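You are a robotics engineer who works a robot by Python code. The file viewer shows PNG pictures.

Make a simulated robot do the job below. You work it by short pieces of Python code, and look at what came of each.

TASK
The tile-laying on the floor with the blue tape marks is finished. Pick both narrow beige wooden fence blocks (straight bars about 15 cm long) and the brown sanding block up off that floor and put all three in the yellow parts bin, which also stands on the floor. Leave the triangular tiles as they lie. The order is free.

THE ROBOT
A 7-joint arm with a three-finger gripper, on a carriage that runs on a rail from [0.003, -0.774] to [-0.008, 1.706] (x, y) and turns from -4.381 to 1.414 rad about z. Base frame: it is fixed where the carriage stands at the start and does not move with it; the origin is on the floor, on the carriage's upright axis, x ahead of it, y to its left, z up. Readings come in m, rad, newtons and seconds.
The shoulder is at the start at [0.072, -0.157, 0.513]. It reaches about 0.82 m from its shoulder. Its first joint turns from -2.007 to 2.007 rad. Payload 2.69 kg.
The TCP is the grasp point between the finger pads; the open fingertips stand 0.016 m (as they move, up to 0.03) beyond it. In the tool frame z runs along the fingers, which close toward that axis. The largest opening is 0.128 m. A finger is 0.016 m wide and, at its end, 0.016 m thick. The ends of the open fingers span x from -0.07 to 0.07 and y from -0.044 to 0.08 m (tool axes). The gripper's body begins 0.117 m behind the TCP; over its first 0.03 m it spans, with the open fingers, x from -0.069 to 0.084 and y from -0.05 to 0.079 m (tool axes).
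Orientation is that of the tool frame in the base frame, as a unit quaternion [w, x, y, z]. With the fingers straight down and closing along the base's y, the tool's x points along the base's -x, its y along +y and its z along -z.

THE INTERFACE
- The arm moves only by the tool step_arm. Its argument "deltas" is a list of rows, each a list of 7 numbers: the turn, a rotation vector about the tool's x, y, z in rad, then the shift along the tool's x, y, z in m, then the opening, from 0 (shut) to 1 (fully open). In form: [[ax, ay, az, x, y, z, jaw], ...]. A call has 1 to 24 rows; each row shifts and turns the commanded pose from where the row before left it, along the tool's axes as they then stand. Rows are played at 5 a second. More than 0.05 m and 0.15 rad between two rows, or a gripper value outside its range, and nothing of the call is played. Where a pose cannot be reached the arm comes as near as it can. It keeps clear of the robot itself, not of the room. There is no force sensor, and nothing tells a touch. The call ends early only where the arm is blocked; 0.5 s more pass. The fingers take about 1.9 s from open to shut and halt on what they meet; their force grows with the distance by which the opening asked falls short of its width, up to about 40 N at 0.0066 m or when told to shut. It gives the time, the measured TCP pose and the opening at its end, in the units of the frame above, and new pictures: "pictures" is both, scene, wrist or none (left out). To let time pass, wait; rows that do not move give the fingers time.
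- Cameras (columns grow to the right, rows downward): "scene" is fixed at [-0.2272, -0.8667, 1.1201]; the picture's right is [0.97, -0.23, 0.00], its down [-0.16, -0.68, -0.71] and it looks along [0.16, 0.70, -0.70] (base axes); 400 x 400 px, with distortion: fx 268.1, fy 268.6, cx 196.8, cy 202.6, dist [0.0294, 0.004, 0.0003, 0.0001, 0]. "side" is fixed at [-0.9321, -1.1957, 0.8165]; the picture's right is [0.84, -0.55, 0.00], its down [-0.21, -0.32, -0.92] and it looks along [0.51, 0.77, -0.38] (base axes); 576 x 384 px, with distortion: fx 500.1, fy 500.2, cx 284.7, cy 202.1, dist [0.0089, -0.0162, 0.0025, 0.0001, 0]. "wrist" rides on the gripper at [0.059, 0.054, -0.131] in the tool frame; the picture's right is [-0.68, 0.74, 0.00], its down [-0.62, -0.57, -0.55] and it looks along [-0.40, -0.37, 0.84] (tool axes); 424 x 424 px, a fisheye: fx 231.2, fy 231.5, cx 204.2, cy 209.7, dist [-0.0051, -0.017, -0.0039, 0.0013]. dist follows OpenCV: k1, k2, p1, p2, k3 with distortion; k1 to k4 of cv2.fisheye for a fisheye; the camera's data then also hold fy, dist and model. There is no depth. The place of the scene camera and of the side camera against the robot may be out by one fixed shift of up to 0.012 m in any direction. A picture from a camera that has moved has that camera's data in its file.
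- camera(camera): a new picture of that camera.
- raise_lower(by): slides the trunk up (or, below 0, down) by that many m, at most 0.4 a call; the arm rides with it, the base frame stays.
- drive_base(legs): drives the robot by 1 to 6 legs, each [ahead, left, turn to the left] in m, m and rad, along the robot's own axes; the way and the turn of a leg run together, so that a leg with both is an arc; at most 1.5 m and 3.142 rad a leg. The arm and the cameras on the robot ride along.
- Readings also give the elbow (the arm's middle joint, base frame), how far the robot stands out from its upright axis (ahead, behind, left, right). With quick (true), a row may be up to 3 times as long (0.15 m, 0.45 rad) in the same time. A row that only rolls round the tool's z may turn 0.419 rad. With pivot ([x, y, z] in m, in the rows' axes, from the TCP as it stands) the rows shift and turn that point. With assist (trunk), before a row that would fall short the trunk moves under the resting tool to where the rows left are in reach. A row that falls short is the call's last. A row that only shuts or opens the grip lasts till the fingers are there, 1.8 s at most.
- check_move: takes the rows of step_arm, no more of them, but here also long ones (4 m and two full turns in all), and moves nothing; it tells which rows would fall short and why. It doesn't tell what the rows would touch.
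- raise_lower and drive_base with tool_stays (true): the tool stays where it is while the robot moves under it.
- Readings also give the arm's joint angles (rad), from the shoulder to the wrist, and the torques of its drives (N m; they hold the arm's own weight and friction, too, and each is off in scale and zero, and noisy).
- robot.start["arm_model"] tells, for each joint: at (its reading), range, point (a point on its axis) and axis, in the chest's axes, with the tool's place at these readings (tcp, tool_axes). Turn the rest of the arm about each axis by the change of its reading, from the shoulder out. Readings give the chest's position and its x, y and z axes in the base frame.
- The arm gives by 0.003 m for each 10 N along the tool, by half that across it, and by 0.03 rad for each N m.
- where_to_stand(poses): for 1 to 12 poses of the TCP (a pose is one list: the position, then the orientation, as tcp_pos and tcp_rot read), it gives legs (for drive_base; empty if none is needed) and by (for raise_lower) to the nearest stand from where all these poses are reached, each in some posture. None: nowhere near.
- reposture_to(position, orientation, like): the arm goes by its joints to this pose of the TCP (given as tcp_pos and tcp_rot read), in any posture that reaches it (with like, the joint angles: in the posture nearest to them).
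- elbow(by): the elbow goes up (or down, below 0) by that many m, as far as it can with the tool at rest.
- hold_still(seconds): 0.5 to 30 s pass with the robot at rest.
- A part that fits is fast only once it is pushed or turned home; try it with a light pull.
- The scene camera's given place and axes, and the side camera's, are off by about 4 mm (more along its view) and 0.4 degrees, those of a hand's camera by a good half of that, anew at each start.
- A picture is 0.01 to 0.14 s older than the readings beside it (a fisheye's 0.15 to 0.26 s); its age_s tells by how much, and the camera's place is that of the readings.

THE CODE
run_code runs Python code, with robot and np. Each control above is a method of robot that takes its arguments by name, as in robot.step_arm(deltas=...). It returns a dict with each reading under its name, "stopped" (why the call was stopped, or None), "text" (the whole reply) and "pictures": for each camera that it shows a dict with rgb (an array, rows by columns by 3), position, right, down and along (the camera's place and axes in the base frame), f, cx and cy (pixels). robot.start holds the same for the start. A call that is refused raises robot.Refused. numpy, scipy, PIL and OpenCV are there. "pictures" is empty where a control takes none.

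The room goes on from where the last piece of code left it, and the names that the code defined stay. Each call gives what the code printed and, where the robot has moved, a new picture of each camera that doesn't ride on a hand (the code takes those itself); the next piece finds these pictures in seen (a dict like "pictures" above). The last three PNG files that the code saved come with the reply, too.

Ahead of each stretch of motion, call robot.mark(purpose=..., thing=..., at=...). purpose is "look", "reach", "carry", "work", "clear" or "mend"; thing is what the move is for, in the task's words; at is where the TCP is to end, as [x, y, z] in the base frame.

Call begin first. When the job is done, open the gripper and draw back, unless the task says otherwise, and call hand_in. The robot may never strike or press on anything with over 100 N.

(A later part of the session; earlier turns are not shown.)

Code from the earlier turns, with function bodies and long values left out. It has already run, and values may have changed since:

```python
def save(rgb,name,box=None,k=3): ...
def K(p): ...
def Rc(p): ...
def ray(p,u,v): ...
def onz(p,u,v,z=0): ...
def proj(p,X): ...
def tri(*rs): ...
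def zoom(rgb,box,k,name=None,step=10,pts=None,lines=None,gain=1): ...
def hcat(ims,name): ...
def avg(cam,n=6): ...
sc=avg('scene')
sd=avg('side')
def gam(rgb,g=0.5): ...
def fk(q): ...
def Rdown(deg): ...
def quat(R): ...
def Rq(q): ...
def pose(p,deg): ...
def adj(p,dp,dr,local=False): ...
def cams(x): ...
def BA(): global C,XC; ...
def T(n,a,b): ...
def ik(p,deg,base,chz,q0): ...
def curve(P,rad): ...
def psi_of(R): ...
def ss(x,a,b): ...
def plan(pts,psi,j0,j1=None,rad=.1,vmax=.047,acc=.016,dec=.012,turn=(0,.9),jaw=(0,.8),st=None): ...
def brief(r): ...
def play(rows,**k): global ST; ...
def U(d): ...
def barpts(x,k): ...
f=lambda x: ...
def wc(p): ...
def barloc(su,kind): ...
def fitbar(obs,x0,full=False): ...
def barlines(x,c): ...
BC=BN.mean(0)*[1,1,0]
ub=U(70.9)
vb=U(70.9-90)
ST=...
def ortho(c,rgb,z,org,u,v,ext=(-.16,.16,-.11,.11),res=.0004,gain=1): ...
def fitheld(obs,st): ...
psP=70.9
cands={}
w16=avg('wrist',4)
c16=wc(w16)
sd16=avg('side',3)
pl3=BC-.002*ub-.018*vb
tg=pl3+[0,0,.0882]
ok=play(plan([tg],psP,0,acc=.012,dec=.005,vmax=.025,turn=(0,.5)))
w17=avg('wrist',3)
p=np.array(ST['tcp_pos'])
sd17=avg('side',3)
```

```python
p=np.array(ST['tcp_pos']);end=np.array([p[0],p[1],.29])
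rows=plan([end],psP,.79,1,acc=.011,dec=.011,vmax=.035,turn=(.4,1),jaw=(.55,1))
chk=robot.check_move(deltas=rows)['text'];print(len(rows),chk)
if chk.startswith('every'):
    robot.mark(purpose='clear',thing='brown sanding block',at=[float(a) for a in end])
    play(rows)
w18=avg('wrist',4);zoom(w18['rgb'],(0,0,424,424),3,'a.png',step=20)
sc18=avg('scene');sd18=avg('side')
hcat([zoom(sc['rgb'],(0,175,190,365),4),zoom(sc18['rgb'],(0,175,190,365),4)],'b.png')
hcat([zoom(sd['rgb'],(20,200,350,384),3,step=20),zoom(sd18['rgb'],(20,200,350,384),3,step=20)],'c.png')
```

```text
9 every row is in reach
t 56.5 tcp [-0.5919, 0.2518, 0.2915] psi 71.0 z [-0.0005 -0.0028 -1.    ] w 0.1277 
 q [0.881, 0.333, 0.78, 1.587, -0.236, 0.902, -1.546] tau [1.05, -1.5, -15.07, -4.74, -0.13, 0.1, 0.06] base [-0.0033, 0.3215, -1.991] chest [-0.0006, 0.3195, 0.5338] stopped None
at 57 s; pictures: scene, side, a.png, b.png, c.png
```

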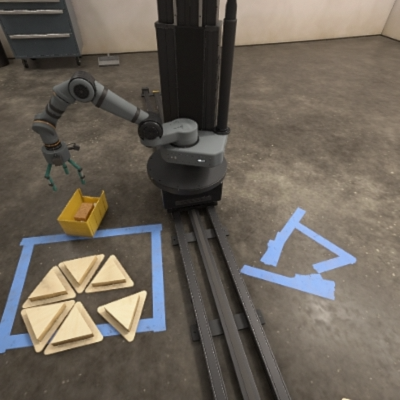

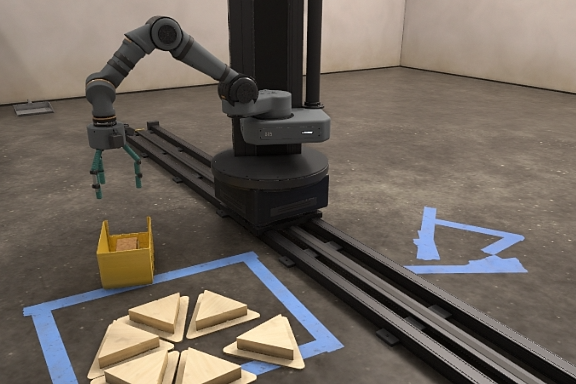

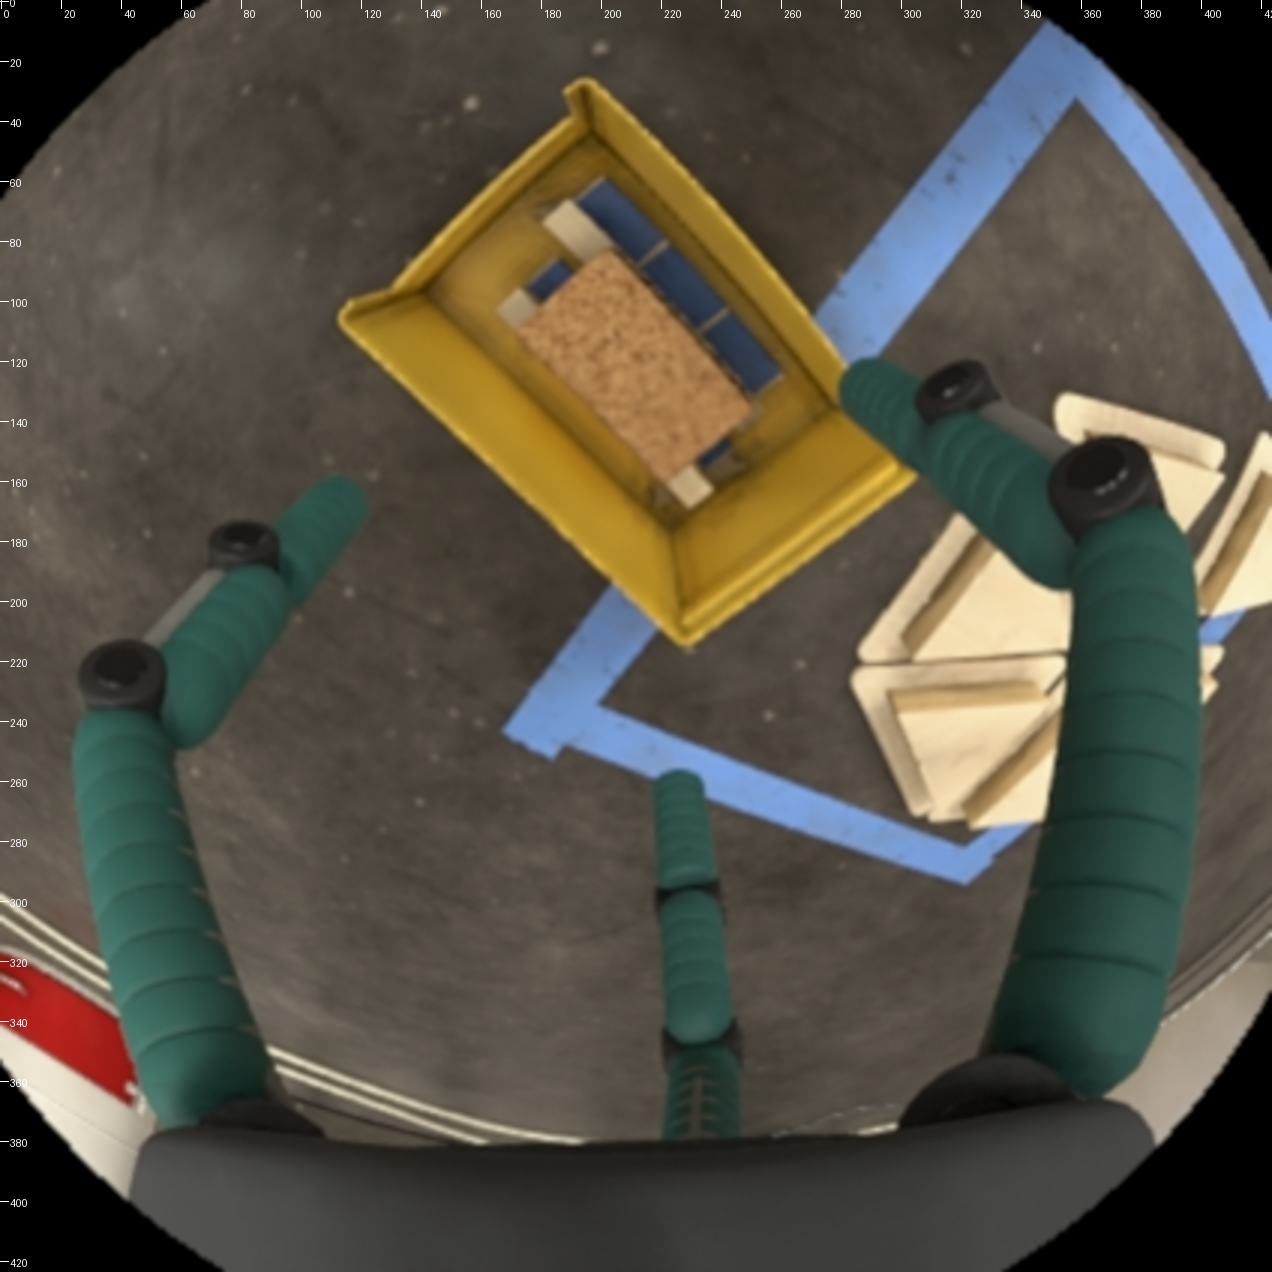

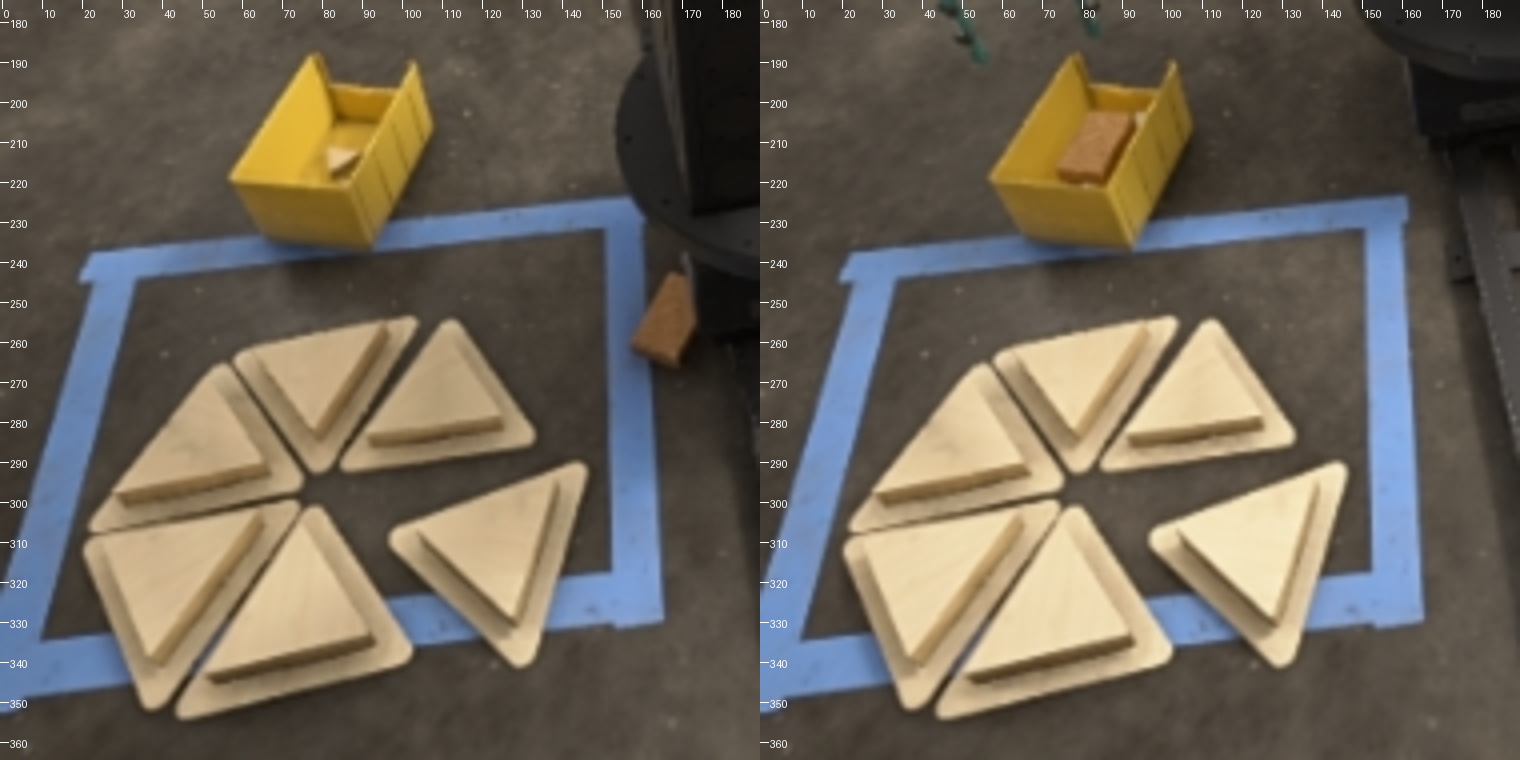

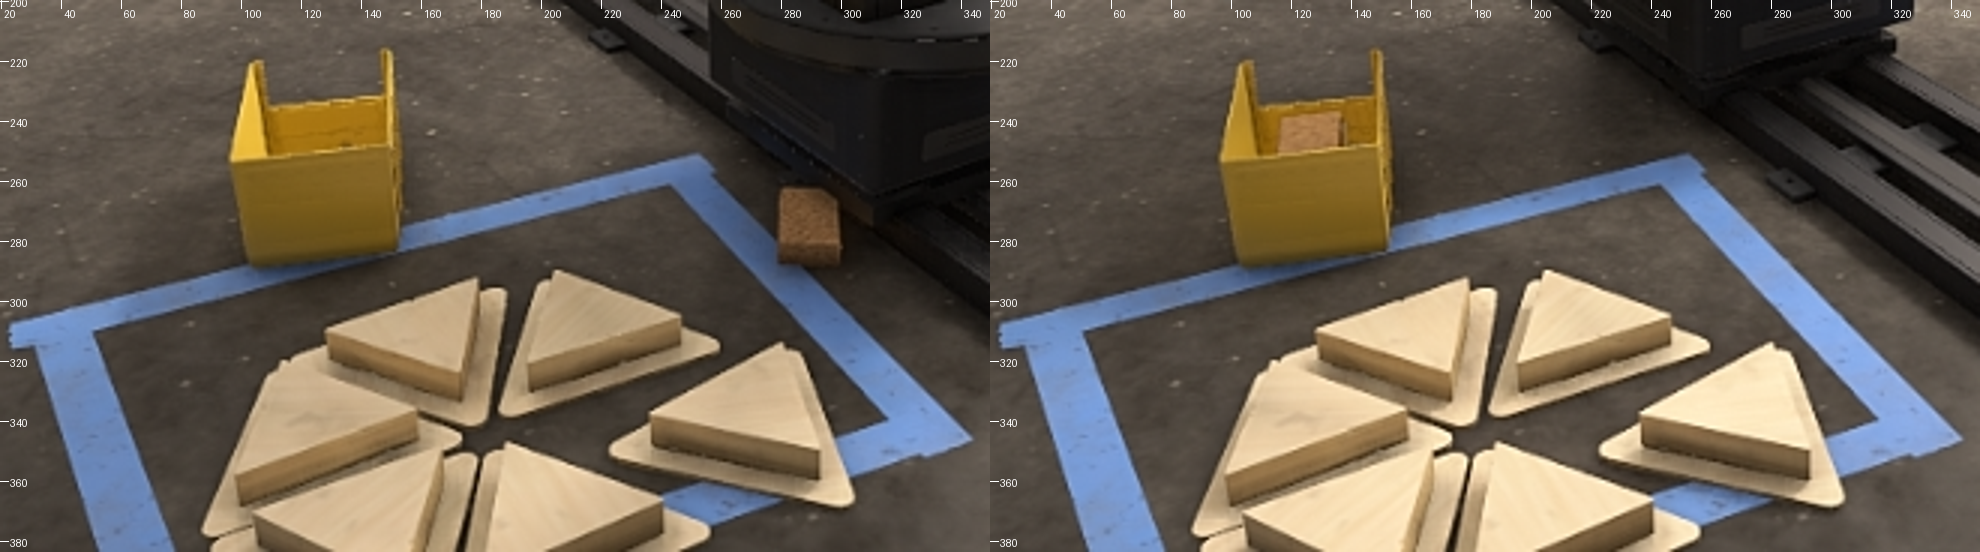

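Request:
hand_in()

```text
Handed in.
```

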